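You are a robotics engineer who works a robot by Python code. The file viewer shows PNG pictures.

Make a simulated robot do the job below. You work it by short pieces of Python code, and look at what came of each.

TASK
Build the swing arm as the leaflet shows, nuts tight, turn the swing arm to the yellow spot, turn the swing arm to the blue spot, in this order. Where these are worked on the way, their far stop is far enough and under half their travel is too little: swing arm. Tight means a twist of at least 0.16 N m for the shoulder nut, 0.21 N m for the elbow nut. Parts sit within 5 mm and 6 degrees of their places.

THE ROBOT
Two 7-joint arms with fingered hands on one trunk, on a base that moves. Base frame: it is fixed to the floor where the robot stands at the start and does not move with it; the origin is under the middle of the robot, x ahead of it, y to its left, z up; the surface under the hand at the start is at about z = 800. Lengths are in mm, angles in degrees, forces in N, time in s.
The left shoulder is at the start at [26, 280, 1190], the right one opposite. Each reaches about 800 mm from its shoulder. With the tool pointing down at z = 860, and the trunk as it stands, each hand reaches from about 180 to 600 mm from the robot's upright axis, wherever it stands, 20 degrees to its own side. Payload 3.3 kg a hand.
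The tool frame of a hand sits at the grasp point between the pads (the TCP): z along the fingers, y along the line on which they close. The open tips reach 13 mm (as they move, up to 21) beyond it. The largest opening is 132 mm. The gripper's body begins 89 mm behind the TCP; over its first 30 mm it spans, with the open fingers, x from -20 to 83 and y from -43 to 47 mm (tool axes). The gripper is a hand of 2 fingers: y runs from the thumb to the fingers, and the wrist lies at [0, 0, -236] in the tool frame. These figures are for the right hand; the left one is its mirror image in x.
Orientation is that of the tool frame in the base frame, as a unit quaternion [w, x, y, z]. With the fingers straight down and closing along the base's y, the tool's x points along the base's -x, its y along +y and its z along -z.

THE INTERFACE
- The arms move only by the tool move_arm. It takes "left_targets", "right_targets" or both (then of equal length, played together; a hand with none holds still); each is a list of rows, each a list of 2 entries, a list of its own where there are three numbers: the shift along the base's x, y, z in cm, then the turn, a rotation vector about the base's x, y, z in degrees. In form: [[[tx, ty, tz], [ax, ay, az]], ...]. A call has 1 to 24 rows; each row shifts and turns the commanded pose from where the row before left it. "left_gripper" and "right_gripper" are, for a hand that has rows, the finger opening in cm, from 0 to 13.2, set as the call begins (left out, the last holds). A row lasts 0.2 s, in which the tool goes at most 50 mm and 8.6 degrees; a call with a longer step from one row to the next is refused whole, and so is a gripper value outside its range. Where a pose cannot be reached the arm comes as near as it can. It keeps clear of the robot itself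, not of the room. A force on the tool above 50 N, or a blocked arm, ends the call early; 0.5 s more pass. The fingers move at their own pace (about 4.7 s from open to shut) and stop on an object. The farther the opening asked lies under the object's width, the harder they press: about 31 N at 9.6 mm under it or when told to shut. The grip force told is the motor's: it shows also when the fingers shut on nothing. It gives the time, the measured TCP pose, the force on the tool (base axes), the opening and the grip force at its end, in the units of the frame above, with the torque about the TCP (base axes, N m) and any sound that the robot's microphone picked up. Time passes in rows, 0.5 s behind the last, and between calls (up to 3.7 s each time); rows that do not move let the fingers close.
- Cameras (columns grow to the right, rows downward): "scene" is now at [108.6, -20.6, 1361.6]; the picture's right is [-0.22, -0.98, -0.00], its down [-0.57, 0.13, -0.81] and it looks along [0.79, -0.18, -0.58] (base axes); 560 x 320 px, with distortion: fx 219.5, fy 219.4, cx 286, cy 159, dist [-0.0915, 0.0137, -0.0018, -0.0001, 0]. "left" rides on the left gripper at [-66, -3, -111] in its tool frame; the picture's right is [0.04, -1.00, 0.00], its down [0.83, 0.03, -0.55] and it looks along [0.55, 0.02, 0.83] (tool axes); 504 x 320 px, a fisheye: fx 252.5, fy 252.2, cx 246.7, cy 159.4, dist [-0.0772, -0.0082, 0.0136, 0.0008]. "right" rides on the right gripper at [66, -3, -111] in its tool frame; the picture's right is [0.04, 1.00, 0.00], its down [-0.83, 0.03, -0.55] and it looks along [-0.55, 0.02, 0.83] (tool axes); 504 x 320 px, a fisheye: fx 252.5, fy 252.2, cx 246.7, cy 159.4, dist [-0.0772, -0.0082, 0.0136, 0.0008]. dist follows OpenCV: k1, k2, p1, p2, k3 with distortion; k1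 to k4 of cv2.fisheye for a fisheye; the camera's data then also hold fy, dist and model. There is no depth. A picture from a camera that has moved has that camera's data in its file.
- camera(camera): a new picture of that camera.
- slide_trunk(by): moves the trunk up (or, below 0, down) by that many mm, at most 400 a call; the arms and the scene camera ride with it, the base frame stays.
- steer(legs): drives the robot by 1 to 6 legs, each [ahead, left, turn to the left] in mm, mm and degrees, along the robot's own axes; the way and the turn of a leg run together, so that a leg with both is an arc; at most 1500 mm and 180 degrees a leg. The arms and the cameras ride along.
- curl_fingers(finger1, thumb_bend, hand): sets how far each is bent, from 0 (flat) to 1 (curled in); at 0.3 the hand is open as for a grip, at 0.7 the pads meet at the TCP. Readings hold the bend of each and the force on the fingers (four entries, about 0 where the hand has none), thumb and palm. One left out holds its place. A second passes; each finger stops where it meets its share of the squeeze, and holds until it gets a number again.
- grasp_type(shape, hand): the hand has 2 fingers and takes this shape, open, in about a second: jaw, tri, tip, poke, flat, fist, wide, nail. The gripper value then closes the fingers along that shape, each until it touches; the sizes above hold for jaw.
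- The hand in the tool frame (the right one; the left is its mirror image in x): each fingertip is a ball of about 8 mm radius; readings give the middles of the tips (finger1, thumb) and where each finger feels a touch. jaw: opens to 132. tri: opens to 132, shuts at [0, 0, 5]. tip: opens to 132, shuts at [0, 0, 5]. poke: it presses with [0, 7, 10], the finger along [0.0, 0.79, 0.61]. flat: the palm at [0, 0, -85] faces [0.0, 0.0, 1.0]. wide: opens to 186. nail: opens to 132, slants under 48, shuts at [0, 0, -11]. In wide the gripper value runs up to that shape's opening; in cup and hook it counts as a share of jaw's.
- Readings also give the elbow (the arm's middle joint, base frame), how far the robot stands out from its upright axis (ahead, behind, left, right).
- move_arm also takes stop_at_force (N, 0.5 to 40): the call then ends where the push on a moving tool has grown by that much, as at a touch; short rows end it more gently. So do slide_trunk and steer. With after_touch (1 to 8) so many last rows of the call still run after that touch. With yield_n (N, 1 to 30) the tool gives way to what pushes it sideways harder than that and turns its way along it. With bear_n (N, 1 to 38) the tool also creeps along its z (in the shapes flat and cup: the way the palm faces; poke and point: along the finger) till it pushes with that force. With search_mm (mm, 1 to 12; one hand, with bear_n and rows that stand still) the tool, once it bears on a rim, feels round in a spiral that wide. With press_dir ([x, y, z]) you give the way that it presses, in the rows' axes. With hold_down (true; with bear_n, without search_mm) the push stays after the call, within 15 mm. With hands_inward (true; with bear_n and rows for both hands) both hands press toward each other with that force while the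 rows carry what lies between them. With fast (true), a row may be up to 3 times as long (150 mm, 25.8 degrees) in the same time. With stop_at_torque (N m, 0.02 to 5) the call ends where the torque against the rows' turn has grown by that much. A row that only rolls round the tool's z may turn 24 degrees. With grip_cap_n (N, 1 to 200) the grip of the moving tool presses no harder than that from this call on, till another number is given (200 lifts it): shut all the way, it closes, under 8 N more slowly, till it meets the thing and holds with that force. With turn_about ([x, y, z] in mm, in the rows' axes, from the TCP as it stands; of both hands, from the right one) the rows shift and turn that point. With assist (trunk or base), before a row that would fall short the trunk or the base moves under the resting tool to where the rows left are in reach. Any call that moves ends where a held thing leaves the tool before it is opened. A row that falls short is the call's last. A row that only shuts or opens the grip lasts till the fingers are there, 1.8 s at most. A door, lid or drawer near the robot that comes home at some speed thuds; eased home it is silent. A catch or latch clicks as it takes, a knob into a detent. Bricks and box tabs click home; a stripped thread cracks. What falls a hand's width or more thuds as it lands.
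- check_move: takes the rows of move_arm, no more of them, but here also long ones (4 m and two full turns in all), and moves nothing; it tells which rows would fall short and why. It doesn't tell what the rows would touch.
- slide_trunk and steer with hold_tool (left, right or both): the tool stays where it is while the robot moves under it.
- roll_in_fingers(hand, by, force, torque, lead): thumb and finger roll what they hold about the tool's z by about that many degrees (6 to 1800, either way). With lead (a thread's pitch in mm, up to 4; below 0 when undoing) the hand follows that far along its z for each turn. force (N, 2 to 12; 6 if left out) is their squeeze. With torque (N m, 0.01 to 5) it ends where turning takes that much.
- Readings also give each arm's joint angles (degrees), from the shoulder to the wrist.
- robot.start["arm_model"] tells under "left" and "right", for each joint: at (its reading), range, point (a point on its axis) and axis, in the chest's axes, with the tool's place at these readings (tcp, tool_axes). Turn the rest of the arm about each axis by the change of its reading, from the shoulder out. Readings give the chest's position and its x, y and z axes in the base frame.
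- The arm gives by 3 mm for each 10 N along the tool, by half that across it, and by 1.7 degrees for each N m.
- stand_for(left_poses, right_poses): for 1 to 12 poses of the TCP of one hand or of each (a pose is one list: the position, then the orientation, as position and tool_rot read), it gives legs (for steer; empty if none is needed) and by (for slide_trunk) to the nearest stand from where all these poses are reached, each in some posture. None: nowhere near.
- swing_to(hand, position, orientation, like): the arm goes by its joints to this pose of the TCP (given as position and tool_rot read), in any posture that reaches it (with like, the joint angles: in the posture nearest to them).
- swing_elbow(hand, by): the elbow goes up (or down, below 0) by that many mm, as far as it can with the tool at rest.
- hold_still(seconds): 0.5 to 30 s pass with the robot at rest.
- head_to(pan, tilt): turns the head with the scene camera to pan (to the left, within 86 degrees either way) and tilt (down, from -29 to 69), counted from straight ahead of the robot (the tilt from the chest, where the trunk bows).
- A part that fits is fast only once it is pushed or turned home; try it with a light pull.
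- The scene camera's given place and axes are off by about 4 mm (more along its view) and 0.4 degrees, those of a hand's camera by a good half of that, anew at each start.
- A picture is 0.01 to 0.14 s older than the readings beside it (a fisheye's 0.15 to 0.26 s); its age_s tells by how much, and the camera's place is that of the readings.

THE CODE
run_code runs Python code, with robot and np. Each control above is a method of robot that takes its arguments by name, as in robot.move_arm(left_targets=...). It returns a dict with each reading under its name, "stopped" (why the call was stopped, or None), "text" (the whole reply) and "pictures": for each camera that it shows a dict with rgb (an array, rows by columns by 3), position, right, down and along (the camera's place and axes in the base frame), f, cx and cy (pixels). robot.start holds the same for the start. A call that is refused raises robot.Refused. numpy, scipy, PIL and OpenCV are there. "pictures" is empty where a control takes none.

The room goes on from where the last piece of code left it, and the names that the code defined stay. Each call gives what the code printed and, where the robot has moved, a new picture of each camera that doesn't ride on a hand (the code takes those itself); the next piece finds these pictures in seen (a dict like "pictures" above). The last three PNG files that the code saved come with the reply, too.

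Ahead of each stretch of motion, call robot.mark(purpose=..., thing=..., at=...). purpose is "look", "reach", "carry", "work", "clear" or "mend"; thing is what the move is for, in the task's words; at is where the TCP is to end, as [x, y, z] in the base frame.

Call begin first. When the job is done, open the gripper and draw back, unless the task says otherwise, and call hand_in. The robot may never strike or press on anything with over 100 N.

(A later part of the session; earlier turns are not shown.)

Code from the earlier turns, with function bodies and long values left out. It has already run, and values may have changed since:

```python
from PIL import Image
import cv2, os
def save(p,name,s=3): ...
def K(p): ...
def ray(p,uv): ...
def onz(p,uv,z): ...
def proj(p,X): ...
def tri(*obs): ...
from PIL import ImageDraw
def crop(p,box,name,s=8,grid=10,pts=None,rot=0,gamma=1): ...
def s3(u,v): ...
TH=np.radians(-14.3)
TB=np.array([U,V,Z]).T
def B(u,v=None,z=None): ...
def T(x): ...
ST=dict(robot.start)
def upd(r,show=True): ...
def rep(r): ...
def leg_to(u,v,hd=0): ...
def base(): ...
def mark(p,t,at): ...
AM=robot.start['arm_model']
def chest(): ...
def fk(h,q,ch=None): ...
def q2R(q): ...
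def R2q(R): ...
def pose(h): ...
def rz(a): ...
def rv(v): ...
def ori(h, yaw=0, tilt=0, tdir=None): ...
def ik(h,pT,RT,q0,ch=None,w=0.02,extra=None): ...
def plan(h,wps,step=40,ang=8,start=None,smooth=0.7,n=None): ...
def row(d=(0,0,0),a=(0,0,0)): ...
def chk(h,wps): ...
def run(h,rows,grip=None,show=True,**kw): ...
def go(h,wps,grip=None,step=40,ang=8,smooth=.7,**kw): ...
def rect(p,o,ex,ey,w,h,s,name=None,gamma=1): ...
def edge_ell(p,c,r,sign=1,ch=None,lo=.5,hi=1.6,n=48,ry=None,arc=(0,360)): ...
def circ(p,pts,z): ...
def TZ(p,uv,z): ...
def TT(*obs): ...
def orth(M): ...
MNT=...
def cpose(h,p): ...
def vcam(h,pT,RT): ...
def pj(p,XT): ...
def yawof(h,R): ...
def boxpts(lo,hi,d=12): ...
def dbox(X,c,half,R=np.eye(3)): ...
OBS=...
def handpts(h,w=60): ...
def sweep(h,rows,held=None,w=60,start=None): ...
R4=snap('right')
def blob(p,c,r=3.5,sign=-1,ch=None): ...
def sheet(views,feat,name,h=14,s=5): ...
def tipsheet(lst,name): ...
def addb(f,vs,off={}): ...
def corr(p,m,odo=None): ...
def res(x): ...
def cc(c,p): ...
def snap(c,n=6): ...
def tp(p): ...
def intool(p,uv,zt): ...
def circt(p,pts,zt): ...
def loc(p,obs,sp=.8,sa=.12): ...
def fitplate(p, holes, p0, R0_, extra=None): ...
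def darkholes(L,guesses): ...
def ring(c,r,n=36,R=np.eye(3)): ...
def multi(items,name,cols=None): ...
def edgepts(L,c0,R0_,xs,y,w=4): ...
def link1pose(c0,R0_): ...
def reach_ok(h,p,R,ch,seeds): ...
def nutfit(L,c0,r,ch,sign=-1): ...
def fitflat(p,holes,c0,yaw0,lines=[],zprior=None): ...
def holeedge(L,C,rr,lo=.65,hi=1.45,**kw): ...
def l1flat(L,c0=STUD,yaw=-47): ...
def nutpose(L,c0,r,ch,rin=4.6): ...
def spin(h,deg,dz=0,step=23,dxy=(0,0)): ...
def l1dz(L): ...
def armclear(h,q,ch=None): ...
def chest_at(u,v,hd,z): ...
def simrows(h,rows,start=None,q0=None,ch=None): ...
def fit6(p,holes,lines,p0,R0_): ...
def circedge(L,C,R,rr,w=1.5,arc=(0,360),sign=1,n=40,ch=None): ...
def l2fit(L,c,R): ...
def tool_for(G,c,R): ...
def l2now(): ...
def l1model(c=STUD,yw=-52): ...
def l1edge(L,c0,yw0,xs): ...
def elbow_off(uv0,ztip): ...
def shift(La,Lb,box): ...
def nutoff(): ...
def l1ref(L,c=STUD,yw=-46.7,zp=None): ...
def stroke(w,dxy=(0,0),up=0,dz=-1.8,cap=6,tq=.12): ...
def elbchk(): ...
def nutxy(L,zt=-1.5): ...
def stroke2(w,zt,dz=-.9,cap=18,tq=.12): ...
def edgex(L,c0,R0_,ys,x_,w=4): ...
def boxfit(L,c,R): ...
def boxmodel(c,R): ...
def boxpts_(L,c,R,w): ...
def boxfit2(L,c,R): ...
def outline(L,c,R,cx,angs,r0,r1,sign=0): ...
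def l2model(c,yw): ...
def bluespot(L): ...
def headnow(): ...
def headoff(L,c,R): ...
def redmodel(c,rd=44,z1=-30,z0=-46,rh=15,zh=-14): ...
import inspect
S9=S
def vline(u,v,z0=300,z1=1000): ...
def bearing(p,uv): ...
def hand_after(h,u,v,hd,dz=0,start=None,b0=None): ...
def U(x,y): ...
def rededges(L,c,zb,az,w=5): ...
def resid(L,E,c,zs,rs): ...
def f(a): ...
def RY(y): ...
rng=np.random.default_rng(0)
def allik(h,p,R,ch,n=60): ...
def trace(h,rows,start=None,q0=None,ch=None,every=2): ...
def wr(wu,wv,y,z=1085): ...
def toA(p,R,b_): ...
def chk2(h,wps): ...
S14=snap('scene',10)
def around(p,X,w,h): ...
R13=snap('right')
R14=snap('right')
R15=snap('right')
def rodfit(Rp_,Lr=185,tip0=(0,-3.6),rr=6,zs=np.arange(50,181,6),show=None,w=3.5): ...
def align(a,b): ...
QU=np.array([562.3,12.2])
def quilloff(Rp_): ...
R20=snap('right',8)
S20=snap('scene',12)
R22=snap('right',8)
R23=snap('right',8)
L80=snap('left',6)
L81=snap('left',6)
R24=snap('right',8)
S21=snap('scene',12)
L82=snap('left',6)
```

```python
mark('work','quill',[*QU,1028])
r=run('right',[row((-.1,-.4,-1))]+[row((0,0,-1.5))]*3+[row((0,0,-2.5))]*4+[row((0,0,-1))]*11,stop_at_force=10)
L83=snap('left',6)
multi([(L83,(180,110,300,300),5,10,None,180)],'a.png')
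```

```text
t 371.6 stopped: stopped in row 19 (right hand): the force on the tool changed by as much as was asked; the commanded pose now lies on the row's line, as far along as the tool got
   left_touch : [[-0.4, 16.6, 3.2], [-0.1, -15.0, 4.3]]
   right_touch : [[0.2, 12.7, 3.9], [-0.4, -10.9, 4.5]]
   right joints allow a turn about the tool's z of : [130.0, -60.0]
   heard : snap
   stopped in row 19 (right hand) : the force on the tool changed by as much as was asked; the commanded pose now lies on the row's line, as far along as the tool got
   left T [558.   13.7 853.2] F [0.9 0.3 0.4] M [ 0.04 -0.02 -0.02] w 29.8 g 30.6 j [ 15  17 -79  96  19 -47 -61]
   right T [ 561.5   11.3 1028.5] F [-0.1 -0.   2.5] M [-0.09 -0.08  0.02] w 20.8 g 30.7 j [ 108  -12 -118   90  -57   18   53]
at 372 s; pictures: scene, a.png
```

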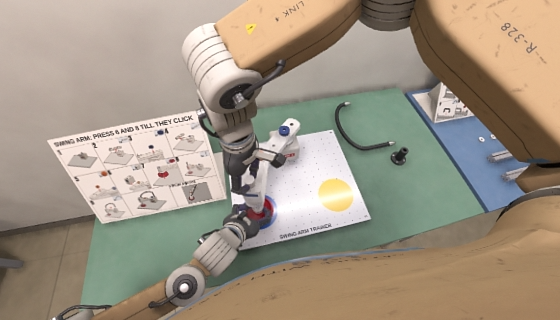

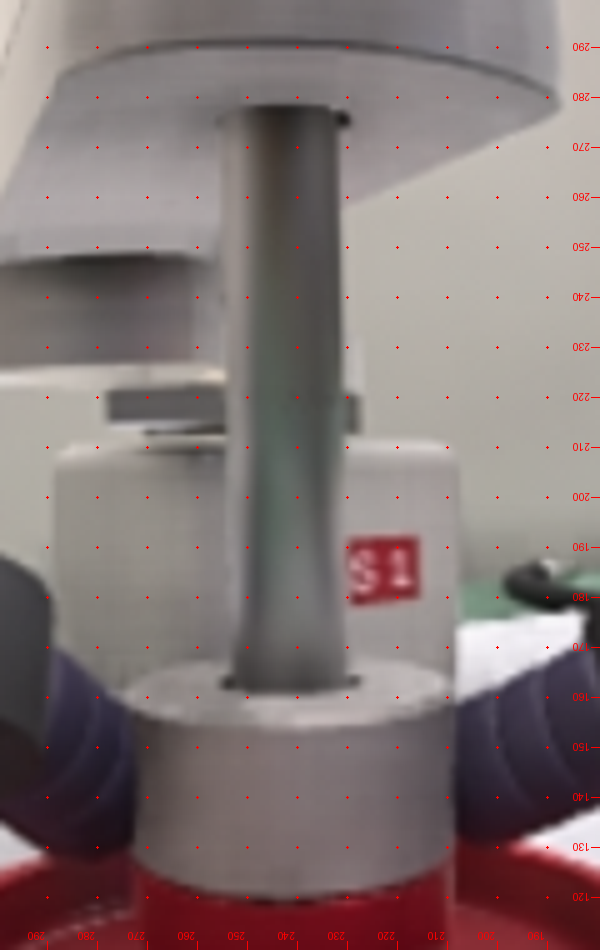

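```python
mark('clear','red tool',pose('left')[0])
r=run('left',[row()]*5,grip=62)
L84=snap('left',4)
mark('work','quill',[*QU,1032])
r=run('right',[row((0,0,1.4))]*3+[row()]*3)
L85=snap('left',4)
multi([(L84,(140,20,340,300),4,10,None,180),(L85,(140,20,340,300),4,10,None,180)],'a.png')
```

```text
t 373.5 stopped: None
   left_mean force : [0.18, 0.05, -0.05]
   right_mean force : [-0.6, -0.42, 2.19]
   right_touch : [[-0.6, 12.6, 4.2], [0.3, -10.5, 4.0]]
   left joints allow a turn about the tool's z of : [200.0, -130.0]
   left T [557.8  13.7 853.2] F [ 0.  -0.8 -0.9] M [-0.   -0.02  0.04] w 62.4 g 0.1 j [ 15  17 -79  96  19 -47 -61]
   right T [ 561.4   11.3 1028.5] F [-0.5  1.1  2.3] M [-0.04 -0.03  0.  ] w 20.8 g 31.2 j [ 108  -12 -118   90  -57   18   53]
t 374.8 stopped: None
   left_mean force : [0.22, 0.1, -0.13]
   right_mean force : [0.46, -0.46, -2.0]
   right_touch : [[0.3, 12.2, 4.2], [0.4, -10.9, 4.2]]
   right joints allow a turn about the tool's z of : [130.0, -60.0]
   left T [557.8  13.7 853.2] F [-1.1 -0.9  0.8] M [ 0.02 -0.    0.  ] w 62.4 g 0.0 j [ 15  17 -79  96  20 -47 -61]
   right T [ 561.4   10.3 1031.3] F [ 0.2  0.7 -0.7] M [-0.05 -0.05  0.03] w 20.6 g 30.8 j [ 109  -12 -118   91  -58   18   54]
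at 375 s; pictures: scene, a.png
```

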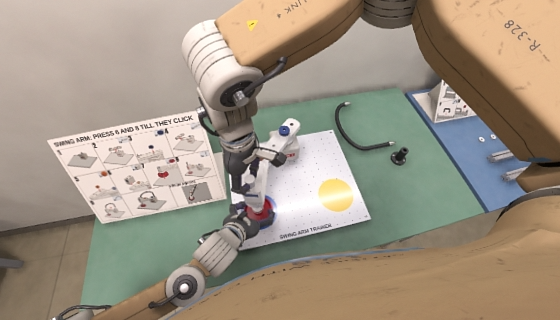

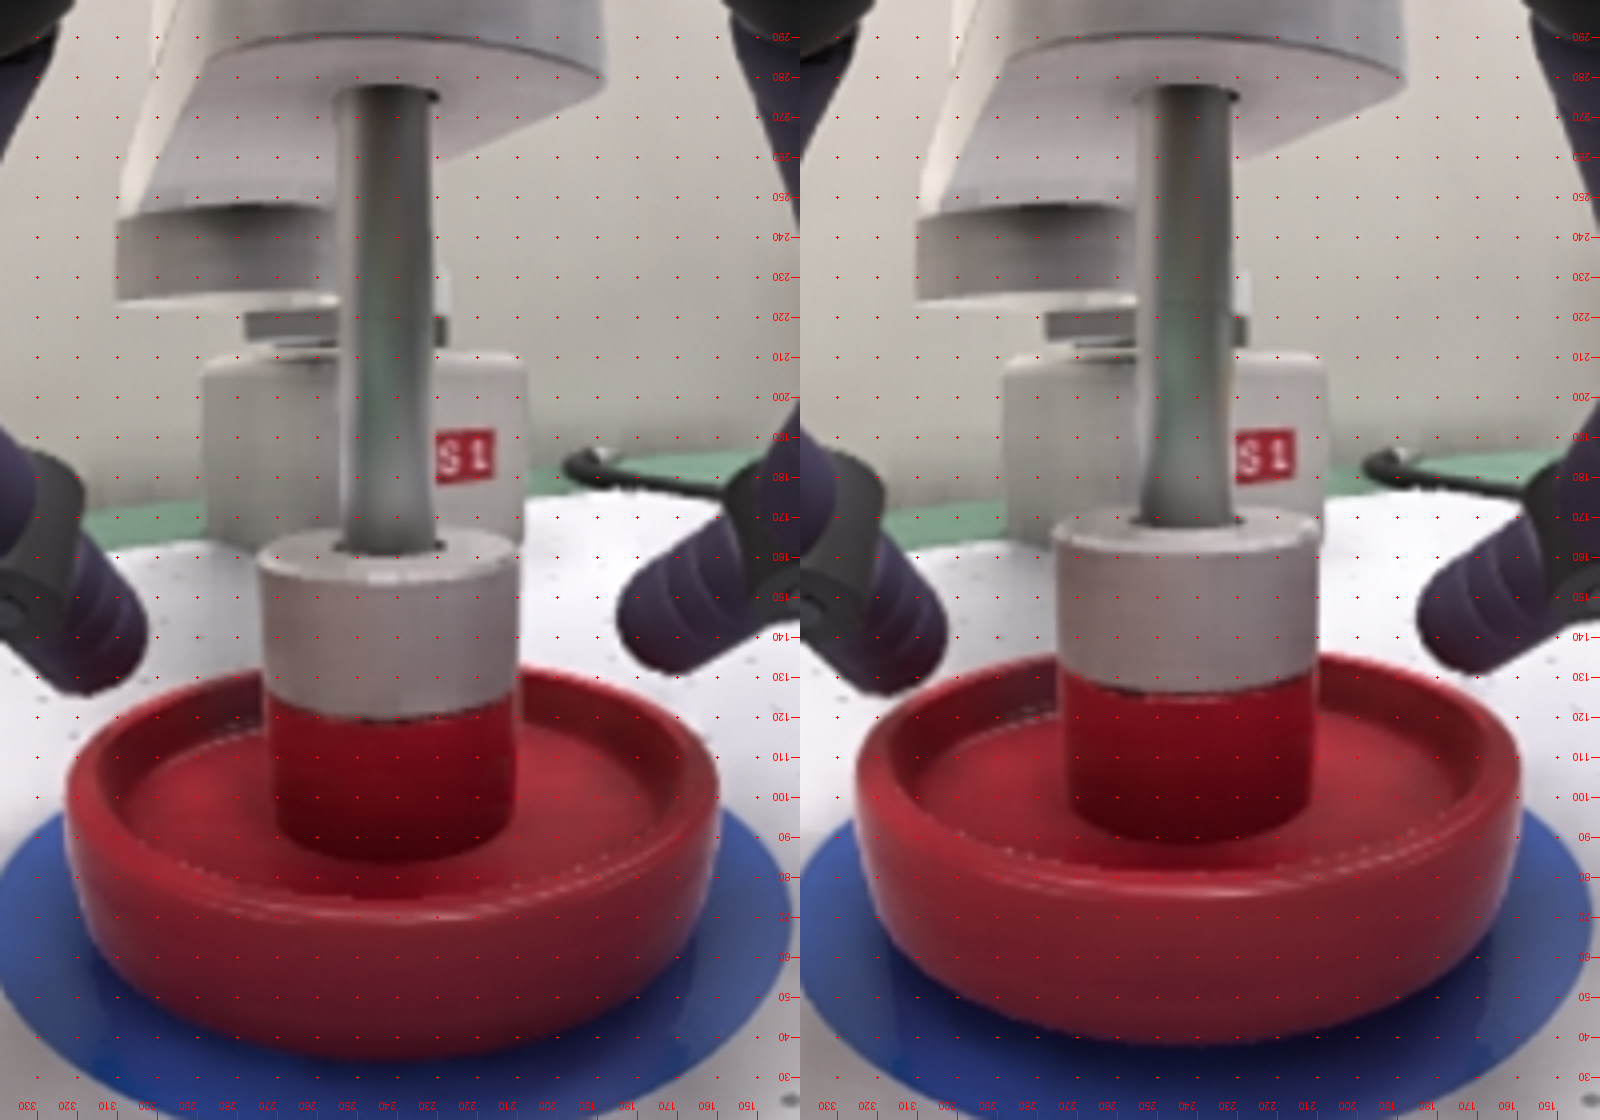

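```python
multi([(R13,(125,60,275,225),5,10),(R15,(135,50,285,215),5,10)],'a.png')
```

```text
at 375 s; pictures: a.png
```

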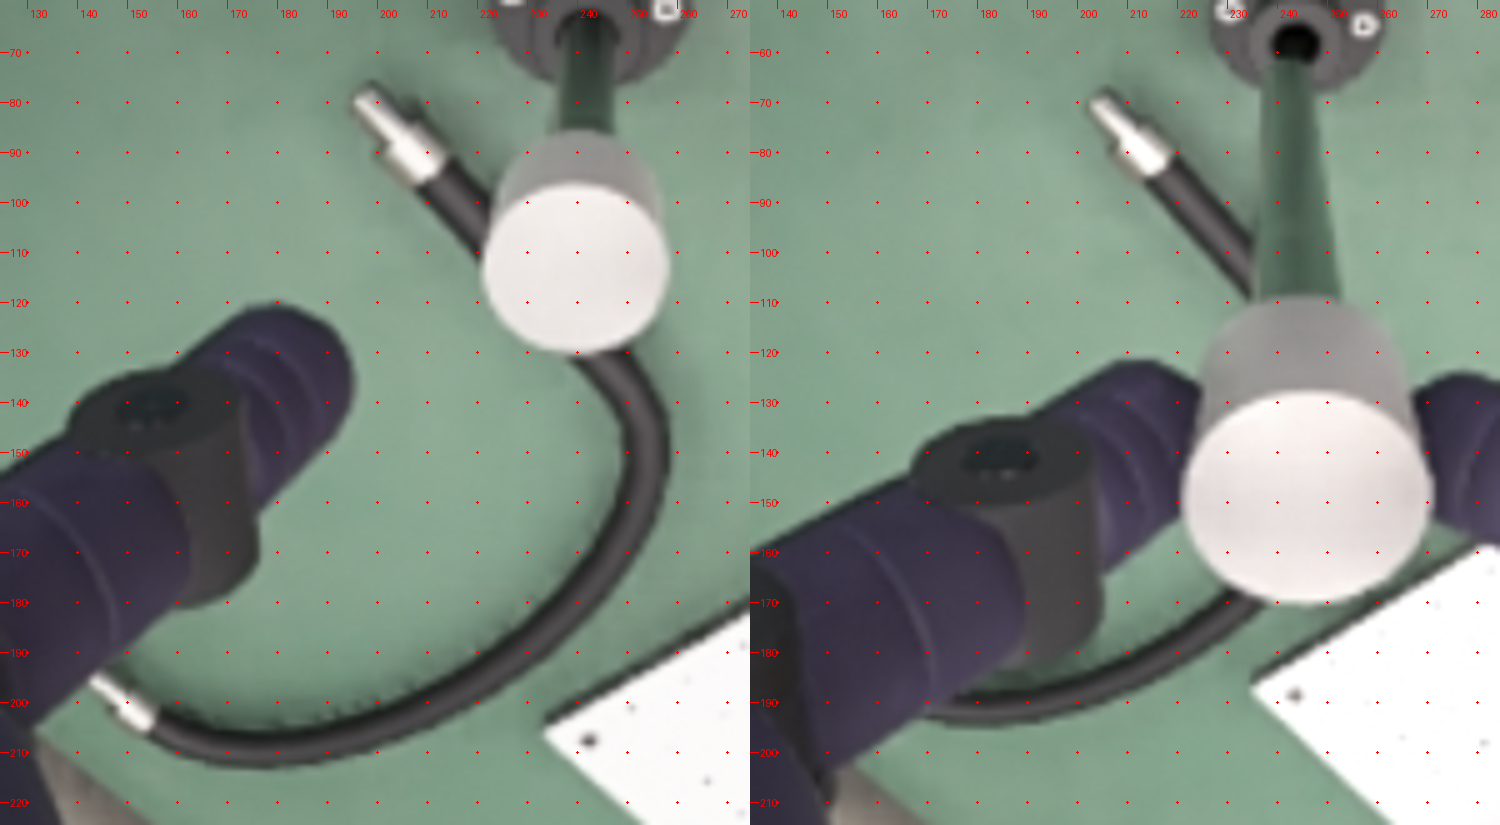

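```python
def topview(p,u0,u1,v0,v1,z,s=2):
    uu,vv=np.meshgrid(np.arange(u0,u1,1/s),np.arange(v1,v0,-1/s));uv=pj(p,np.stack([uu.ravel(),vv.ravel(),np.full(uu.size,z)],1)).reshape(*uu.shape,2).astype(np.float32)
    return cv2.remap(p['rgb'],uv[...,0],uv[...,1],cv2.INTER_CUBIC)
ims=[]
for p in(R13,R14,R4,S14):
    im=Image.fromarray(topview(p,680,1000,-580,-340,809,2.5));d_=ImageDraw.Draw(im)
    for u in range(680,1000,20):
        d_.text(((u-680)*2.5,0),str(u),fill='red')
        for v in range(-580,-340,20): d_.ellipse([(u-680)*2.5-1,(-340-v)*2.5-1,(u-680)*2.5+1,(-340-v)*2.5+1],fill='red')
    for v in range(-580,-340,20): d_.text((2,(-340-v)*2.5),str(v),fill='red')
    ims.append(np.array(im))
Image.fromarray(np.vstack([np.hstack(ims[:2]),np.hstack(ims[2:])])).save('a.png')
print(TT((R13,(197,78.3)),(R14,(191.8,86.3)),(R15,(204.3,69.3)),(S14,(395,142.2)),(R4,(224,152)),(S9,(368.5,232.3))))
print(TT((R13,(210.7,93.7)),(R14,(208,104.2)),(R15,(216.3,82.7)),(S14,(388.5,143.1)),(R4,(237.4,150.4)),(S9,(361.2,232.5))))
```

```text
(array([ 708.86, -546.1 ,  814.04]), [[0.2, 0.4], [0.3, -0.5], [-0.8, 0.2], [0.0, -0.1], [0.4, 0.1], [0.1, 0.3]])
(array([ 708.45, -515.73,  817.52]), [[0.3, 0.9], [-0.2, -0.4], [-0.7, 0.7], [0.0, -0.1], [-0.1, -0.5], [0.2, 0.3]])
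at 375 s; pictures: a.png
```

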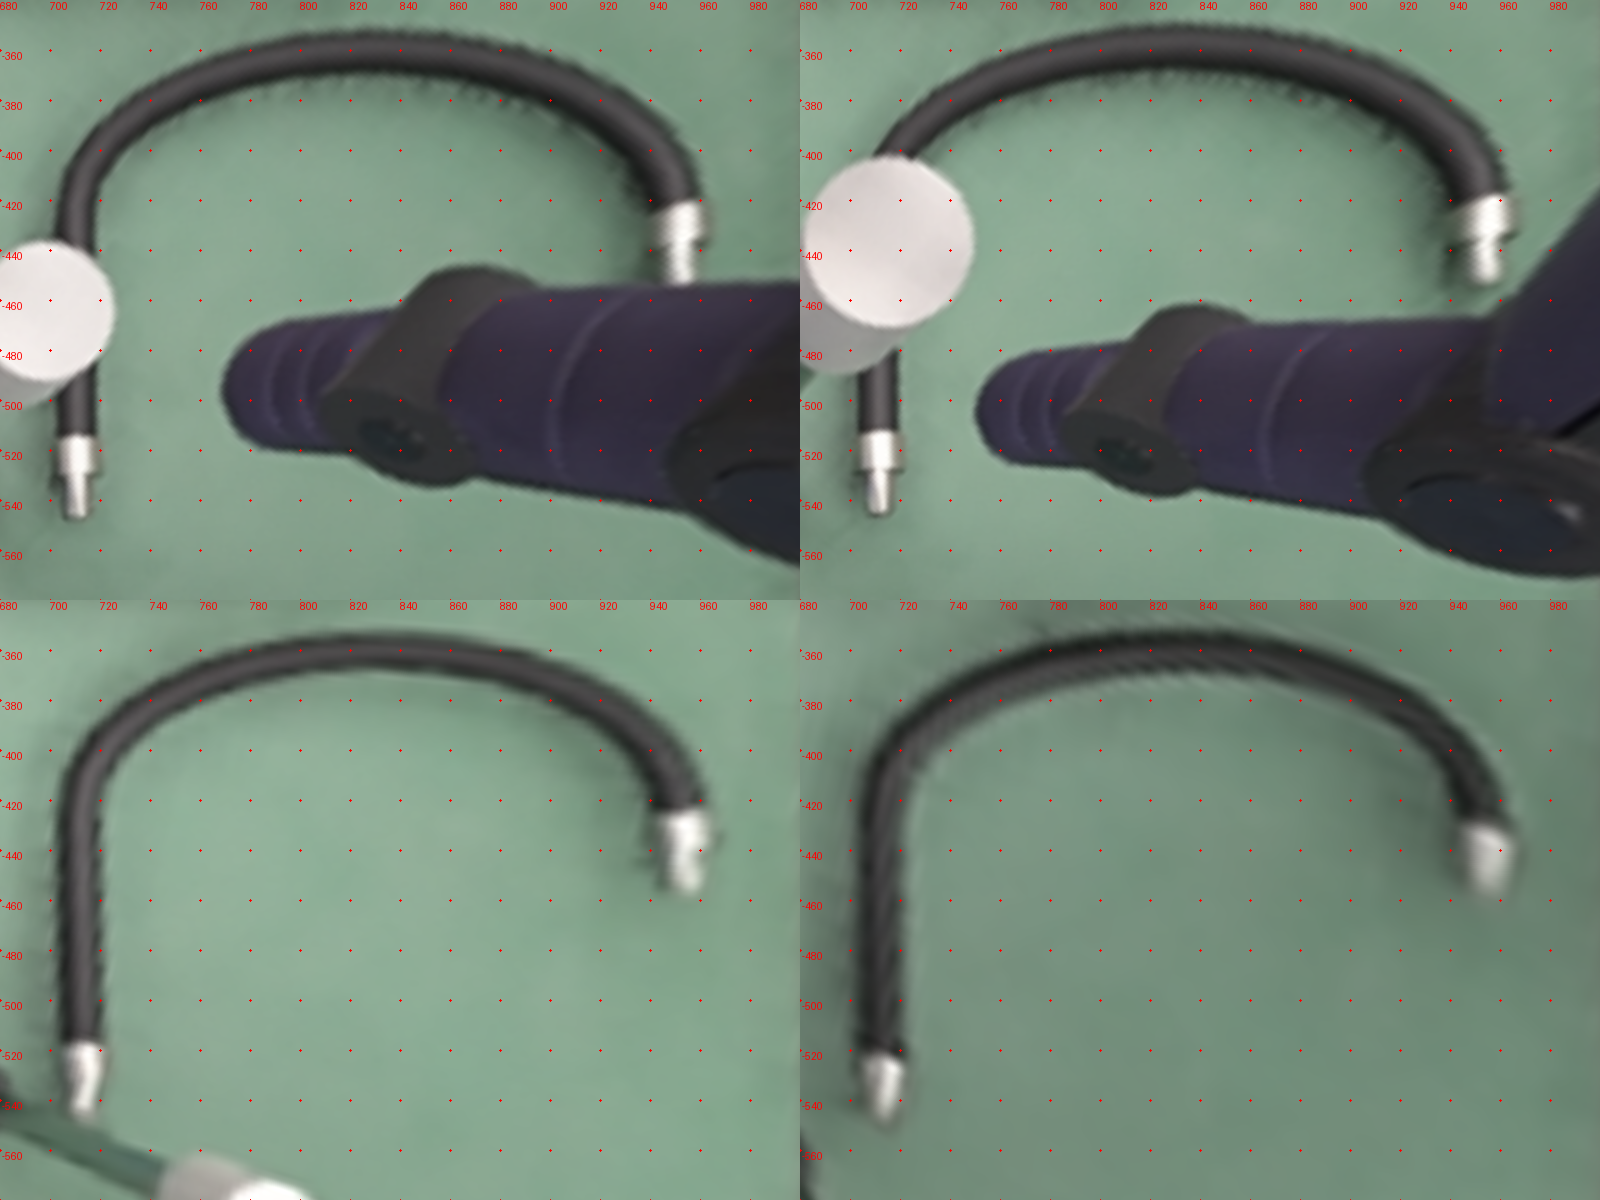

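```python
SPAN=238.5
th_=np.linspace(np.pi,0,25)
HC=np.vstack([[[0,0,z] for z in np.arange(-16,104,10)],np.stack([SPAN/2*(1+np.cos(th_)),0*th_,104+62*np.sin(th_)],1),[[SPAN,0,z] for z in(94,84,74)]])
H0p=np.array([710.5,-529.5,810.]);H0R=rz(.3)@np.array([[1,0,0],[0,0,-1],[0,1,0.]]).T
SK1=np.array([796.4,-149.7,919.5]);SK2=np.array([608.8,-3.3,1009.5]);azc=np.degrees(np.arctan2(*(SK2-SK1)[[1,0]]));print(azc,np.linalg.norm((SK2-SK1)[:2]),np.linalg.det(H0R))
H1R=rz(azc)
def hoseplan(h,t,zg=88):
    Rk=ori(h,90.3,-t);pk=H0p+H0R@[0,0,zg]-Rk@[0,0,5];G=(Rk.T@(H0p-pk),Rk.T@H0R);pf,Rf=tool_for(G,SK1,H1R);return pk,Rk,pf,Rf,G
def bestik(h,p,R,ch,n=14):
    m=np.array(AM[h]['range']);mid=m.mean(1);hw=(m[:,1]-m[:,0])/2;out=[]
    for _ in range(n):
        q,e,ea=ik(h,np.array(p,float),R,rng.uniform(m[:,0]+5,m[:,1]-5),ch,w=0.0001,extra=lambda q,P:.3*((q-mid)/hw)**3)
        if e<.5 and ea<.3 and all(abs(q-o[1]).max()>15 for o in out): out.append((int(np.minimum(q-m[:,0],m[:,1]-q).min()),q))
    out.sort(key=lambda o:-o[0]);return [(a,q.round().astype(int).tolist()) for a,q in out[:3]]
for h,sts in(('right',((237,170,27),(237,220,45),(237,200,60))),('left',((237,-230,-28),(237,-250,-40),(237,-200,-52)))):
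    pk,Rk,pf,Rf,G=hoseplan(h,60);print(h,pk,pf,pf-Rf[:,2]*236)
    for st in sts:
        print(st,'pick',bestik(h,pk,Rk,chest_at(*st,1230)));print('      place',bestik(h,pf,Rf,chest_at(*st,1400)))
```

```text
142.0320997895416 237.9636947099284 1.0
right [ 710.02 -437.17  812.5 ] [ 797.94 -147.73 1011.83] [ 870.53  -54.7  1216.21]
(237, 170, 27) pick [(27, [38, 5, 84, 72, 44, 1, 64]), (27, [47, 5, 100, 75, 30, 7, 53]), (24, [-8, 55, 0, 72, -47, -90, -112])]
      place [(13, [84, 17, 134, 37, 57, 59, -90])]
(237, 220, 45) pick [(34, [24, 24, 112, 72, 32, -10, 62]), (32, [-28, 27, 46, 67, 52, -61, 138]), (31, [-2, 82, -77, 67, -52, -31, -44])]
      place [(27, [82, 29, 115, 70, 57, 30, -111]), (1, [86, 71, -128, 59, -83, 10, 160])]
(237, 200, 60) pick [(45, [-20, 78, -93, 69, -32, -18, -21]), (40, [-14, 17, 100, 67, 44, -34, 102]), (34, [-32, 78, -78, 69, -34, -20, -24])]
      place [(13, [116, 59, 133, 87, -5, 32, -155]), (3, [-47, 112, -43, 86, -30, 29, -168]), (3, [24, 97, -77, 77, -71, 13, 169])]
left [ 710.02 -437.17  812.5 ] [ 797.94 -147.73 1011.83] [ 870.53  -54.7  1216.21]
(237, -230, -28) pick [(35, [33, 13, -33, 58, -46, -6, 106]), (1, [72, -21, 129, 52, 60, -46, -109])]
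      place [(19, [85, 33, -127, 44, -50, 54, -75]), (13, [64, 10, 23, 15, 70, -100, 82]), (12, [57, 20, 46, 14, -71, -99, -154])]
(237, -250, -40) pick [(43, [23, 39, -46, 85, -26, -3, 129]), (33, [12, 21, -10, 81, -50, -14, 108]), (4, [19, -11, 46, 72, -80, -51, 75])]
      place [(25, [82, 64, -111, 68, -58, 36, -80]), (15, [72, 63, -93, 63, -69, 31, -87]), (2, [94, 32, 145, 62, 71, 29, 3])]
(237, -200, -52) pick [(50, [5, 35, -19, 91, -32, -11, 122]), (40, [12, 44, -38, 93, -18, -8, 132]), (24, [4, 9, 18, 87, -60, -27, 98])]
      place [(26, [60, 82, -85, 83, -58, 28, -73]), (16, [34, 79, -51, 80, -67, 23, -79]), (9, [-57, 112, 0, 89, -13, 38, -50])]
at 375 s; pictures: none, as the robot has not moved
```

```python
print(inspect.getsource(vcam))
for t,zg in((60,88),(55,88),(50,88),(60,70),(60,100),(45,100)):
    pk,Rk,pf,Rf,G=hoseplan('left',t,zg);V=vcam('left',pf,Rf);print(t,zg,pj(V,[SK1,SK2,SK2-[0,0,16]]).round().tolist(),(pf-Rf[:,2]*236).round())
OBS['rod']=(np.array([644,-526,829.]),np.array([14,14,30.]),np.eye(3));OBS['flange']=(np.array([644,-526,804.]),np.array([28,28,6.]),np.eye(3))
OBS['quill']=(np.array([562,11.5,925.]),np.array([12,12,112.]),np.eye(3));OBS['red']=(np.array([562,11.5,821.]),np.array([42,42,11.]),np.eye(3))
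OBS['board']=(np.array([641.5,-116.5,805.]),np.array([187,212,6.5]),np.eye(3))
def armall(h,q,ch=None):
    pts=fk(h,q,ch)[2]@TB;X=np.vstack([np.linspace(pts[a_],pts[b_],12) for a_,b_ in((1,3),(3,4),(4,5),(5,6))]);return {k:int(dbox(X,*o).min()) for k,o in OBS.items() if dbox(X,*o).min()<160}
for t in(50,55,60):
  pk,Rk,pf,Rf,G=hoseplan('left',t,92)
  for st in((237,-280,-33),(237,-290,-38),(237,-310,-42)):
    b1=bestik('left',pk,Rk,chest_at(*st,1270));b2=bestik('left',pf,Rf,chest_at(*st,1400))
    print(t,st,b1[0],armall('left',b1[0][1],chest_at(*st,1270)),'\n    ',b2[:2])
```

```text
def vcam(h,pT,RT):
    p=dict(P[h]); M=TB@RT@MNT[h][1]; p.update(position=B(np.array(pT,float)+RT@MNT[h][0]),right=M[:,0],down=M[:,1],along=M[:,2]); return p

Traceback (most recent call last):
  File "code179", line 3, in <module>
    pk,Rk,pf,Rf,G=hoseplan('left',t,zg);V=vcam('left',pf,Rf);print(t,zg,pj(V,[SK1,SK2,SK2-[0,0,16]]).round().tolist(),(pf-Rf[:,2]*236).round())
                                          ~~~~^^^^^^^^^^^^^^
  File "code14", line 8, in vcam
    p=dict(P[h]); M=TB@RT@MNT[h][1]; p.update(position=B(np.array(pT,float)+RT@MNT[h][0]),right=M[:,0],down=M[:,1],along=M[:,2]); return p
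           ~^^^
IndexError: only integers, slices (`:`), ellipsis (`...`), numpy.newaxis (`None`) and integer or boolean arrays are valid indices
at 375 s; pictures: none, as the robot has not moved
```

```python
def vcam(h,pT,RT):
    p=dict({'left':L85,'right':R24}[h]['raw']); M=TB@RT@MNT[h][1]; p.update(position=B(np.array(pT,float)+RT@MNT[h][0]),right=M[:,0],down=M[:,1],along=M[:,2]); return p
for t,zg in((60,88),(55,88),(50,88),(60,70),(60,100),(45,100)):
    pk,Rk,pf,Rf,G=hoseplan('left',t,zg);V=vcam('left',pf,Rf);print(t,zg,pj(V,[SK1,SK2,SK2-[0,0,16]]).round().tolist(),(pf-Rf[:,2]*236).round())
OBS['rod']=(np.array([644,-526,829.]),np.array([14,14,30.]),np.eye(3));OBS['flange']=(np.array([644,-526,804.]),np.array([28,28,6.]),np.eye(3))
OBS['quill']=(np.array([562,11.5,925.]),np.array([12,12,112.]),np.eye(3));OBS['red']=(np.array([562,11.5,821.]),np.array([42,42,11.]),np.eye(3))
OBS['board']=(np.array([641.5,-116.5,805.]),np.array([187,212,6.5]),np.eye(3))
def armall(h,q,ch=None):
    pts=fk(h,q,ch)[2]@TB;X=np.vstack([np.linspace(pts[a_],pts[b_],12) for a_,b_ in((1,3),(3,4),(4,5),(5,6))]);return {k:int(dbox(X,*o).min()) for k,o in OBS.items() if dbox(X,*o).min()<160}
for t in(50,55,60):
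  pk,Rk,pf,Rf,G=hoseplan('left',t,92)
  for st in((237,-280,-33),(237,-290,-38),(237,-310,-42)):
    b1=bestik('left',pk,Rk,chest_at(*st,1270));b2=bestik('left',pf,Rf,chest_at(*st,1400))
    print(t,st,b1[0],armall('left',b1[0][1],chest_at(*st,1270)),'\n    ',b2[:2])
```

```text
60 88 [[244.0, 43.0], [2.0, 160.0], [7.0, 146.0]] [ 871.  -55. 1216.]
55 88 [[244.0, 35.0], [3.0, 160.0], [7.0, 145.0]] [ 881.  -41. 1205.]
50 88 [[243.0, 28.0], [3.0, 160.0], [6.0, 145.0]] [ 892.  -28. 1192.]
60 70 [[244.0, 57.0], [-2.0, 177.0], [2.0, 162.0]] [ 871.  -55. 1198.]
60 100 [[244.0, 34.0], [6.0, 149.0], [11.0, 136.0]] [ 871.  -55. 1228.]
45 100 [[242.0, 10.0], [4.0, 149.0], [7.0, 133.0]] [ 901.  -15. 1190.]
50 (237, -280, -33) (33, [23, 21, -24, 71, -51, -18, 109]) {'ped': 103, 'link1': 79, 'estud': 93, 'link2': 86, 'head': 38, 'quill': 51, 'board': 118} 
     [(17, [81, 45, -130, 40, -49, 69, -85]), (6, [62, 43, -141, 14, 65, 85, 12])]
50 (237, -290, -38) (46, [22, 37, -41, 83, -37, -10, 125]) {'ped': 110, 'link1': 89, 'estud': 91, 'link2': 96, 'head': 42, 'quill': 52, 'board': 118} 
     [(24, [79, 56, -121, 45, -60, 62, -95]), (1, [47, 41, 77, 3, -78, -113, -158])]
50 (237, -310, -42) (42, [9, 38, -24, 89, -42, -12, 121]) {'ped': 109, 'link1': 87, 'estud': 87, 'link2': 89, 'head': 33, 'quill': 45, 'board': 118} 
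     [(13, [73, 64, -111, 43, -71, 59, -108])]
55 (237, -280, -33) (49, [28, 30, -46, 72, -35, -2, 120]) {'ped': 90, 'link1': 76, 'estud': 86, 'link2': 89, 'head': 37, 'quill': 39, 'board': 106} 
     [(24, [82, 48, -122, 46, -58, 56, -89]), (3, [59, 40, -142, 6, 78, 86, 25])]
55 (237, -290, -38) (39, [28, 43, -60, 82, -20, 1, 132]) {'ped': 88, 'link1': 76, 'estud': 94, 'link2': 95, 'head': 60, 'quill': 74, 'board': 103} 
     [(24, [82, 61, -116, 56, -60, 50, -90]), (10, [74, 59, -101, 47, -73, 45, -101])]
55 (237, -310, -42) (46, [6, 38, -23, 87, -38, -5, 118]) {'ped': 88, 'link1': 72, 'estud': 79, 'link2': 81, 'head': 27, 'quill': 33, 'board': 105} 
     [(21, [79, 71, -113, 60, -62, 48, -94]), (9, [68, 69, -94, 53, -75, 42, -104])]
60 (237, -280, -33) (45, [23, 27, -36, 68, -38, 2, 111]) {'ped': 67, 'link1': 57, 'estud': 75, 'link2': 75, 'head': 26, 'quill': 28, 'board': 92} 
     [(23, [84, 51, -117, 55, -60, 44, -86]), (8, [77, 49, -100, 45, -75, 37, -99])]
60 (237, -290, -38) (43, [24, 42, -57, 79, -17, 7, 128]) {'ped': 66, 'link1': 62, 'estud': 79, 'link2': 80, 'head': 45, 'quill': 59, 'board': 89} 
     [(17, [79, 63, -105, 61, -67, 37, -90]), (1, [93, 35, 146, 59, 72, 34, 2])]
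60 (237, -310, -42) (45, [13, 47, -46, 86, -17, 7, 126]) {'ped': 73, 'link1': 66, 'estud': 83, 'link2': 85, 'head': 48, 'quill': 63, 'board': 95} 
     [(18, [77, 74, -104, 67, -65, 37, -91]), (1, [98, 43, 145, 67, 65, 37, -9])]
at 375 s; pictures: none, as the robot has not moved
```

```python
def manifold(h,p,R,ch,q0):
    m=np.array(AM[h]['range']);q=np.array(q0,float);out=[]
    for q3 in np.arange(-20,-147,-18):
        q,e,ea=ik(h,p,R,q,ch,w=.001,extra=lambda q,P_:[.05*(q[2]-q3)])
        a=armall(h,q,ch);k=min(a,key=a.get)
        if e<1: print('     ',q.round().astype(int),'elbow',T(fk(h,q,ch)[2][3]).round(),k,a[k],'margin',int(np.minimum(q-m[:,0],m[:,1]-q).min()))
for t in(45,52):
  pk,Rk,pf,Rf,G=hoseplan('left',t,88)
  for st,cz in(((237,-290,-38),1280),((237,-290,-38),1360),((237,-320,-46),1360)):
    print(t,st,cz);manifold('left',pk,Rk,chest_at(*st,cz),[22,37,-41,83,-37,-10,125]);print('   place',bestik('left',pf,Rf,chest_at(*st,cz))[:2])
```

```text
45 (237, -290, -38) 1280
      [ 18  25 -20  78 -53 -24 114] elbow [ 585.  -62. 1035.] head 47 margin 31
      [ 24  33 -38  80 -43 -16 124] elbow [ 615.  -46. 1059.] head 52 margin 40
      [ 32  39 -56  82 -34 -11 134] elbow [ 641.  -41. 1085.] head 79 margin 37
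      [ 41  42 -74  83 -24  -8 143] elbow [ 663.  -44. 1111.] head 110 margin 28
      [ 51  43 -92  84 -15  -5 152] elbow [ 680.  -54. 1137.] link1 119 margin 20
      [  61   41 -110   84   -5   -4  160] elbow [ 694.  -71. 1161.] link1 120 margin 11
      [  70   38 -128   84    6   -4  169] elbow [ 704.  -95. 1185.] link1 121 margin 2
      [  72   37 -131   84    7   -4  171] elbow [ 705. -100. 1189.] link1 121 margin 1
   place [(9, [-57, 121, 3, 71, -3, 74, -45]), (7, [-59, 123, -6, 69, 26, 73, -25])]
45 (237, -290, -38) 1360
      [ 20  17 -20  54 -44 -14  94] elbow [ 573.  -96. 1107.] link1 110 margin 40
      [ 23  24 -38  57 -37  -7 107] elbow [ 594.  -85. 1121.] link1 118 margin 46
      [ 29  28 -56  59 -28  -1 120] elbow [ 615.  -80. 1137.] link1 123 margin 51
      [ 36  31 -74  61 -18   3 133] elbow [ 634.  -81. 1154.] link1 125 margin 39
      [ 43  32 -92  62  -8   5 145] elbow [ 650.  -90. 1171.] link1 126 margin 27
      [  50   31 -110   62    2    5  157] elbow [ 662. -104. 1188.] link1 126 margin 14
      [  57   28 -128   61   13    4  170] elbow [ 670. -124. 1202.] link1 125 margin 1
      [  57   27 -129   61   14    4  171] elbow [ 670. -126. 1203.] link1 125 margin 1
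   place [(15, [86, 57, -132, 47, -55, 72, -91]), (8, [62, 55, -133, 23, 76, 90, 20])]
45 (237, -320, -46) 1360
      [  5  31 -20  72 -38 -10 106] elbow [ 593.  -79. 1111.] quill 109 margin 45
      [ 10  39 -38  74 -28  -4 118] elbow [ 622.  -72. 1131.] link1 120 margin 54
      [ 17  44 -56  75 -18  -1 128] elbow [ 647.  -74. 1151.] link1 122 margin 43
      [ 26  47 -74  76  -8   0 138] elbow [ 668.  -82. 1169.] link1 123 margin 34
      [ 35  48 -92  76   1   1 147] elbow [ 684.  -96. 1185.] link1 124 margin 25
      [  45   46 -110   76   11    0  156] elbow [ 698. -115. 1200.] link1 123 margin 16
      [  53   43 -128   75   20   -2  165] elbow [ 707. -140. 1213.] link1 122 margin 6
      [  57   40 -138   74   26   -4  171] elbow [ 710. -156. 1219.] link1 121 margin 1
   place [(13, [82, 71, -126, 46, -71, 70, -111]), (2, [-63, 107, -2, 67, -1, 71, -56])]
52 (237, -290, -38) 1280
      [ 15  26 -20  77 -47 -14 109] elbow [ 577.  -48. 1032.] head 36 margin 36
      [ 20  34 -38  79 -36  -7 120] elbow [ 606.  -33. 1054.] head 43 margin 47
      [ 28  40 -56  80 -26  -3 130] elbow [ 632.  -28. 1079.] head 66 margin 41
      [ 37  43 -74  81 -15   0 139] elbow [ 654.  -32. 1102.] head 92 margin 32
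      [ 46  44 -92  82  -5   1 148] elbow [ 672.  -42. 1125.] link1 95 margin 24
      [  56   43 -110   82    5    1  157] elbow [ 686.  -59. 1146.] link1 94 margin 15
      [  65   39 -128   81   16   -1  166] elbow [ 697.  -83. 1166.] link1 93 margin 6
      [  69   36 -137   81   22   -2  171] elbow [ 700.  -98. 1176.] link1 92 margin 1
   place [(16, [-50, 123, 2, 78, -17, 65, -53]), (14, [-51, 129, -15, 77, 22, 65, -28])]
52 (237, -290, -38) 1360
      [ 19  18 -20  48 -43  -3  89] elbow [ 573.  -94. 1107.] link1 91 margin 40
      [ 22  23 -38  52 -34   5 103] elbow [ 590.  -82. 1117.] link1 99 margin 46
      [ 27  28 -56  55 -23  10 117] elbow [ 607.  -75. 1130.] link1 103 margin 51
      [ 32  31 -74  56 -11  12 131] elbow [ 624.  -76. 1144.] link1 105 margin 41
      [ 39  32 -92  57   1  13 144] elbow [ 639.  -84. 1158.] link1 106 margin 28
      [  45   30 -110   56   13   12  157] elbow [ 649.  -98. 1171.] link1 104 margin 15
      [  51   27 -128   54   24    9  170] elbow [ 655. -116. 1181.] link1 101 margin 1
      [  51   27 -129   54   25    9  171] elbow [ 656. -117. 1181.] link1 101 margin 1
   place [(13, [85, 61, -114, 52, -71, 53, -98])]
52 (237, -320, -46) 1360
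      [  4  31 -20  67 -35   2 102] elbow [ 588.  -76. 1109.] link1 96 margin 48
      [  8  38 -38  69 -23   6 115] elbow [ 614.  -68. 1127.] link1 101 margin 57
      [ 14  43 -56  71 -11   9 126] elbow [ 637.  -70. 1144.] link1 103 margin 46
      [ 22  46 -74  71   0   9 136] elbow [ 657.  -78. 1159.] link1 103 margin 35
      [ 31  46 -92  71  11   9 146] elbow [ 673.  -92. 1172.] link1 102 margin 26
      [  40   45 -110   70   22    7  155] elbow [ 685. -110. 1183.] link1 100 margin 16
      [  47   42 -128   68   32    3  166] elbow [ 694. -134. 1192.] link1 97 margin 6
      [  50   39 -137   67   37    1  171] elbow [ 696. -148. 1196.] link1 94 margin 1
   place [(17, [-48, 108, -11, 76, -15, 60, -63]), (14, [-51, 113, -20, 76, 9, 61, -48])]
at 375 s; pictures: none, as the robot has not moved
```

```python
stH=(235,-290,-38)
pl,Rl=pose('left');pr,Rr0=pose('right')
le=np.array([450,150,1085.]);re=np.array([545,-130,1140.]);RrP=ori('right',95,22)
rowsL=plan('left',[(pl+rz(-32)@[-45,0,8],Rl),(pl+rz(-32)@[-100,0,50],Rl),(le,Rl)],n=12,step=30,smooth=.8)
rowsR=[row()]*2+plan('right',[(pr+[0,0,35],Rr0),(pr+[0,-15,70],None),(re,RrP)],n=10,step=20,smooth=.6)
sweep('left',rowsL,w=62);sweep('right',rowsR[3:],w=60)
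print(robot.check_move(left_targets=rowsL,right_targets=rowsR)['text'])
print([ (round(np.linalg.norm(x[0])*10),round(np.linalg.norm(x[1]),1)) for x in rowsR],[round(np.linalg.norm(x[0])*10) for x in rowsL])
lg=leg_to(*stH);print(lg)
def legpath(lg,n=12):
    b0,h0=base();p=np.array(b0,float);h=h0;out=[]
    for i in range(n):
        p=p+rz(h+lg[2]/n/2)[:2,:2]@np.array(lg[:2])/n;h+=lg[2]/n;out.append((*p,h))
    return out
for b_ in legpath(lg)[1::2]:
    p,R=hand_after('left',*b_,start=(le,Rl));X=p+handpts('left',62)@R.T
    print(np.round(b_),p.round(),{k:int(dbox(X,*o).min()) for k,o in OBS.items() if dbox(X,*o).min()<100},'col',round(b_[0]+90*(abs(np.cos(np.radians(b_[2])))+abs(np.sin(np.radians(b_[2]))))))
```

```text
12 rows {('hand', 'leaflet'): (71, 0), ('hand', 'link1'): (105, 0), ('hand', 'link2'): (37, 0), ('hand', 'head'): (49, 0), ('hand', 'quill'): (18, 0), ('hand', 'red'): (11, 0), ('hand', 'board'): (31, 0)}
9 rows {('hand', 'link1'): (101, 0), ('hand', 'estud'): (95, 0), ('hand', 'link2'): (87, 0), ('hand', 'head'): (27, 0), ('hand', 'quill'): (11, 0)}
left hand would fall short: row 8, 9, 10, 11, 12 (row 8: the arm would meet the robot's body; short by 23.0 mm and 0.0 degrees; the last pose is in reach with the trunk moved by -350.0 mm; with assist the robot looks for a place from which the rows are in reach)
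left fingertips at the last pose, as now bent (base frame): [[449.0, 4.0, 1081.0], [505.0, 60.0, 1081.0]]
right fingertips at the last pose, as now bent (base frame): [[480.0, -256.0, 1137.0], [513.0, -261.0, 1137.0]]
[(0, np.float64(0.0)), (0, np.float64(0.0)), (20, np.float64(0.0)), (20, np.float64(0.0)), (20, np.float64(0.0)), (19, np.float64(3.1)), (20, np.float64(7.0)), (21, np.float64(7.0)), (21, np.float64(7.0)), (21, np.float64(7.0)), (21, np.float64(7.0)), (21, np.float64(7.0))] [26, 26, 26, 26, 25, 26, 26, 26, 26, 26, 26, 26]
[78.94718032593241, -276.11448533032103, -43.1]
[252. -55.  -2.] [ 483.   77. 1085.] {'head': 95, 'quill': 88} col 345
[ 260. -102.   -9.] [ 506.   -0. 1085.] {'head': 60, 'quill': 34} col 364
[ 263. -150.  -16.] [ 519.  -80. 1085.] {'head': 70, 'quill': 55} col 375
[ 259. -198.  -24.] [ 523. -160. 1085.] {'quill': 93} col 378
[ 250. -245.  -31.] [ 516. -240. 1085.] {} col 374
[ 235. -290.  -38.] [ 499. -319. 1085.] {} col 361
at 375 s; pictures: scene
```

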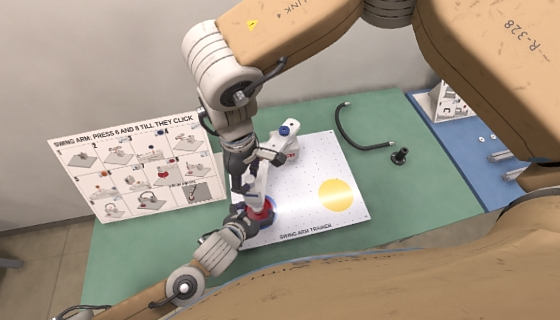

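```python
def legs_via(pts):
    old=list(ST['robot x, y, heading']);out=[]
    for u,v,hd in pts:
        out.append(leg_to(u,v,hd));ST['robot x, y, heading']=[*B(u,v,0)[:2],hd+np.degrees(TH)]
    ST['robot x, y, heading']=old;return out
for le,Rle in(((520,80,1100),ori('left',-40,40)),((520,80,1100),ori('left',-45,45)),((530,60,1100),ori('left',-40,30))):
    le=np.array(le,float)
    rowsL=plan('left',[(pl+rz(-32)@[-45,0,8],Rl),(pl+rz(-32)@[-80,0,50],Rl),(pl+rz(-35)@[-80,0,170],Rle),(le,Rle)],n=12,step=30,smooth=.8)
    sweep('left',rowsL[2:],w=62,start=(pl+T(np.sum([x[0] for x in rowsL[:2]],0)*10),Rl))
    print(robot.check_move(left_targets=rowsL,right_targets=rowsR)['text'].split('\n')[0])
```

```text
10 rows {('hand', 'leaflet'): (103, 0), ('hand', 'link2'): (40, 1), ('hand', 'head'): (43, 5), ('hand', 'quill'): (45, 0), ('hand', 'red'): (42, 0), ('hand', 'board'): (58, 0)}
left hand would fall short: row 7, 8, 9, 10, 11, 12 (row 7: the arm would meet the robot's body; short by 4.0 mm and 0.0 degrees; the last pose is in reach with the trunk moved by 50.0 mm; with assist the robot looks for a place from which the rows are in reach)
10 rows {('hand', 'leaflet'): (103, 0), ('hand', 'link2'): (38, 3), ('hand', 'head'): (40, 5), ('hand', 'quill'): (45, 0), ('hand', 'red'): (42, 0), ('hand', 'board'): (58, 0)}
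left hand would fall short: row 10, 11, 12 (row 10: joint 4 at its end (1 is at the shoulder); short by 15.0 mm and 0.0 degrees; the last pose is in reach with the trunk moved by 50.0 mm; with assist the robot looks for a place from which the rows are in reach)
10 rows {('hand', 'leaflet'): (103, 0), ('hand', 'link2'): (40, 1), ('hand', 'head'): (42, 6), ('hand', 'quill'): (45, 0), ('hand', 'red'): (42, 0), ('hand', 'board'): (58, 0)}
left hand would fall short: row 7, 8, 9, 10, 11, 12 (row 7: the arm would meet the robot's body; short by 14.0 mm and 2.0 degrees; another posture of the arm reaches the last pose; with assist the robot looks for a place from which the rows are in reach)
at 375 s; pictures: scene
```

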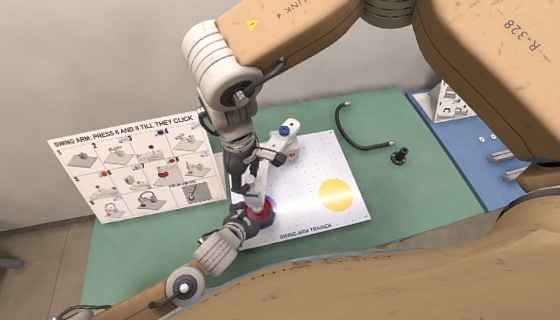

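```python
for mid,le,Rle in(((530,110,980),(600,100,1100),ori('left',-45,45)),((545,115,980),(610,100,1100),ori('left',-47,48))):
    le=np.array(le,float)
    rowsL=plan('left',[(pl+rz(-32)@[-42,0,10],Rl),((515,75,910),ori('left',-38,45)),(mid,Rle),(le,Rle)],n=12,step=30,smooth=.7)
    sweep('left',rowsL,w=62);sweep('left',rowsL[2:],w=62,start=(pl+T(np.sum([x[0] for x in rowsL[:2]],0)*10),Rl))
    print(robot.check_move(left_targets=rowsL,right_targets=rowsR)['text'].split('\n')[0])
def handgap(rowsL,rowsR,wl=62,wr_=80):
    (a,Ra),(b,Rb)=pose('left'),pose('right');XL=np.vstack([handpts('left',wl)[::3],boxpts((-45,-45,-290),(45,45,-190))[::3]]);XR=np.vstack([handpts('right',wr_)[::3],boxpts((-45,-45,-290),(45,45,-190))[::3]]);o=[]
    for x,y in zip(rowsL,rowsR):
        a=a+T(np.array(x[0])*10);Ra=rv(T(x[1]))@Ra;b=b+T(np.array(y[0])*10);Rb=rv(T(y[1]))@Rb
        o.append(int(np.linalg.norm((a+XL@Ra.T)[:,None]-(b+XR@Rb.T)[None],axis=2).min()))
    return o
print(handgap(rowsL,rowsR))
```

```text
12 rows {('hand', 'leaflet'): (71, 0), ('hand', 'link1'): (104, 0), ('hand', 'link2'): (35, 3), ('hand', 'head'): (30, 8), ('hand', 'quill'): (17, 0), ('hand', 'red'): (13, 0), ('hand', 'board'): (33, 0)}
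10 rows {('hand', 'leaflet'): (91, 0), ('hand', 'link2'): (34, 1), ('hand', 'head'): (29, 6), ('hand', 'quill'): (34, 7), ('hand', 'red'): (48, 0), ('hand', 'board'): (65, 0)}
every row is in reach
12 rows {('hand', 'leaflet'): (71, 0), ('hand', 'link1'): (104, 0), ('hand', 'link2'): (31, 4), ('hand', 'head'): (27, 8), ('hand', 'quill'): (17, 0), ('hand', 'red'): (13, 0), ('hand', 'board'): (33, 0)}
10 rows {('hand', 'leaflet'): (91, 0), ('hand', 'link2'): (31, 2), ('hand', 'head'): (26, 6), ('hand', 'quill'): (36, 7), ('hand', 'red'): (49, 0), ('hand', 'board'): (66, 0)}
every row is in reach
[68, 72, 83, 92, 101, 109, 118, 124, 135, 149, 164, 170]
at 375 s; pictures: scene
```

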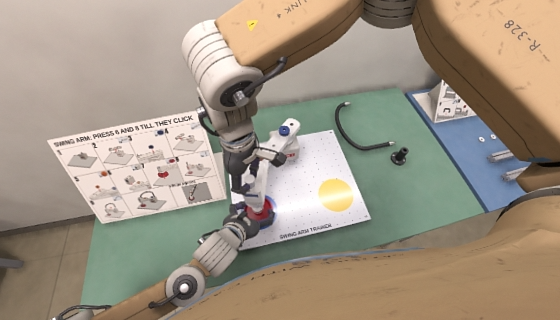

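```python
mark('work','quill',[*QU,1028.5])
r=run('right',[row((0,0,-1.65))]*2)
le=np.array([600,100,1100.]);Rle=ori('left',-45,45)
pl,Rl=pose('left');pr,Rr0=pose('right')
rowsL=[row()]*2+plan('left',[(pl+rz(-32)@[-42,0,10],Rl),((515,75,910),ori('left',-38,45)),((530,110,980),Rle),(le,Rle)],n=12,step=30,smooth=.7)
rowsR=[row()]*4+plan('right',[(pr+[0,0,35],Rr0),(pr+[0,-15,70],None),(re,RrP)],n=10,step=20,smooth=.6)
mark('clear','quill',re)
r=upd(robot.move_arm(left_targets=rowsL,right_targets=rowsR,right_gripper=11.0))
```

```text
t 375.5 stopped: None
   right_touch : [[0.2, 12.1, 4.3], [-0.4, -11.4, 4.3]]
   right joints allow a turn about the tool's z of : [130.0, -60.0]
   left T [557.9  13.6 853.2] F [1.  0.6 0.8] M [-0.02 -0.06 -0.03] w 62.4 g 0.0 j [ 15  17 -79  96  20 -47 -61]
   right T [ 560.9   11.7 1029.2] F [ 0.1 -0.4 -1. ] M [-0.02 -0.05 -0.03] w 20.7 g 30.9 j [ 108  -12 -118   91  -57   18   54]
t 380.9 stopped: None
   left joints allow a turn about the tool's z of : [200.0, -140.0]
   right joints allow a turn about the tool's z of : [160.0, -170.0]
   left T [ 604.5  100.5 1099.9] F [-0.4  0.1  0. ] M [0.   0.03 0.02] w 62.3 g 0.0 j [ 69  39 -70 133 -66 -34  27]
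   right T [ 546.4 -131.2 1140.8] F [0.4 0.3 0.3] M [-0.01 -0.02  0.01] w 108.4 g 0.1 j [ 123   41 -114  131  -50   17    5]
at 381 s; pictures: scene
```

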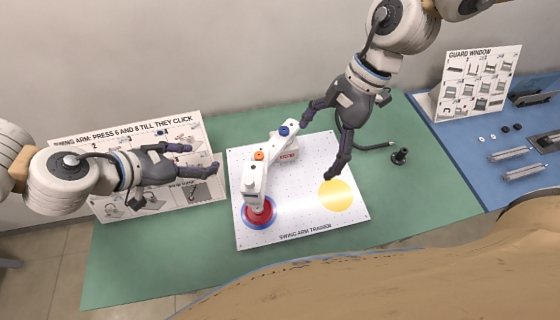

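```python
S22=snap('scene',10);R25=snap('right');L86=snap('left')
crop(S22,(170,90,420,260),'a.png',5,0,pj(S22,[SK1,SK2]))
multi([(R25,(0,0,504,320),2,0,pj(R25,[SK1,SK2]),180),(L86,(0,0,504,320),2,0,pj(L86,[SK1,SK2]),180)],'b.png',1)
```

```text
at 381 s; pictures: a.png, b.png
```

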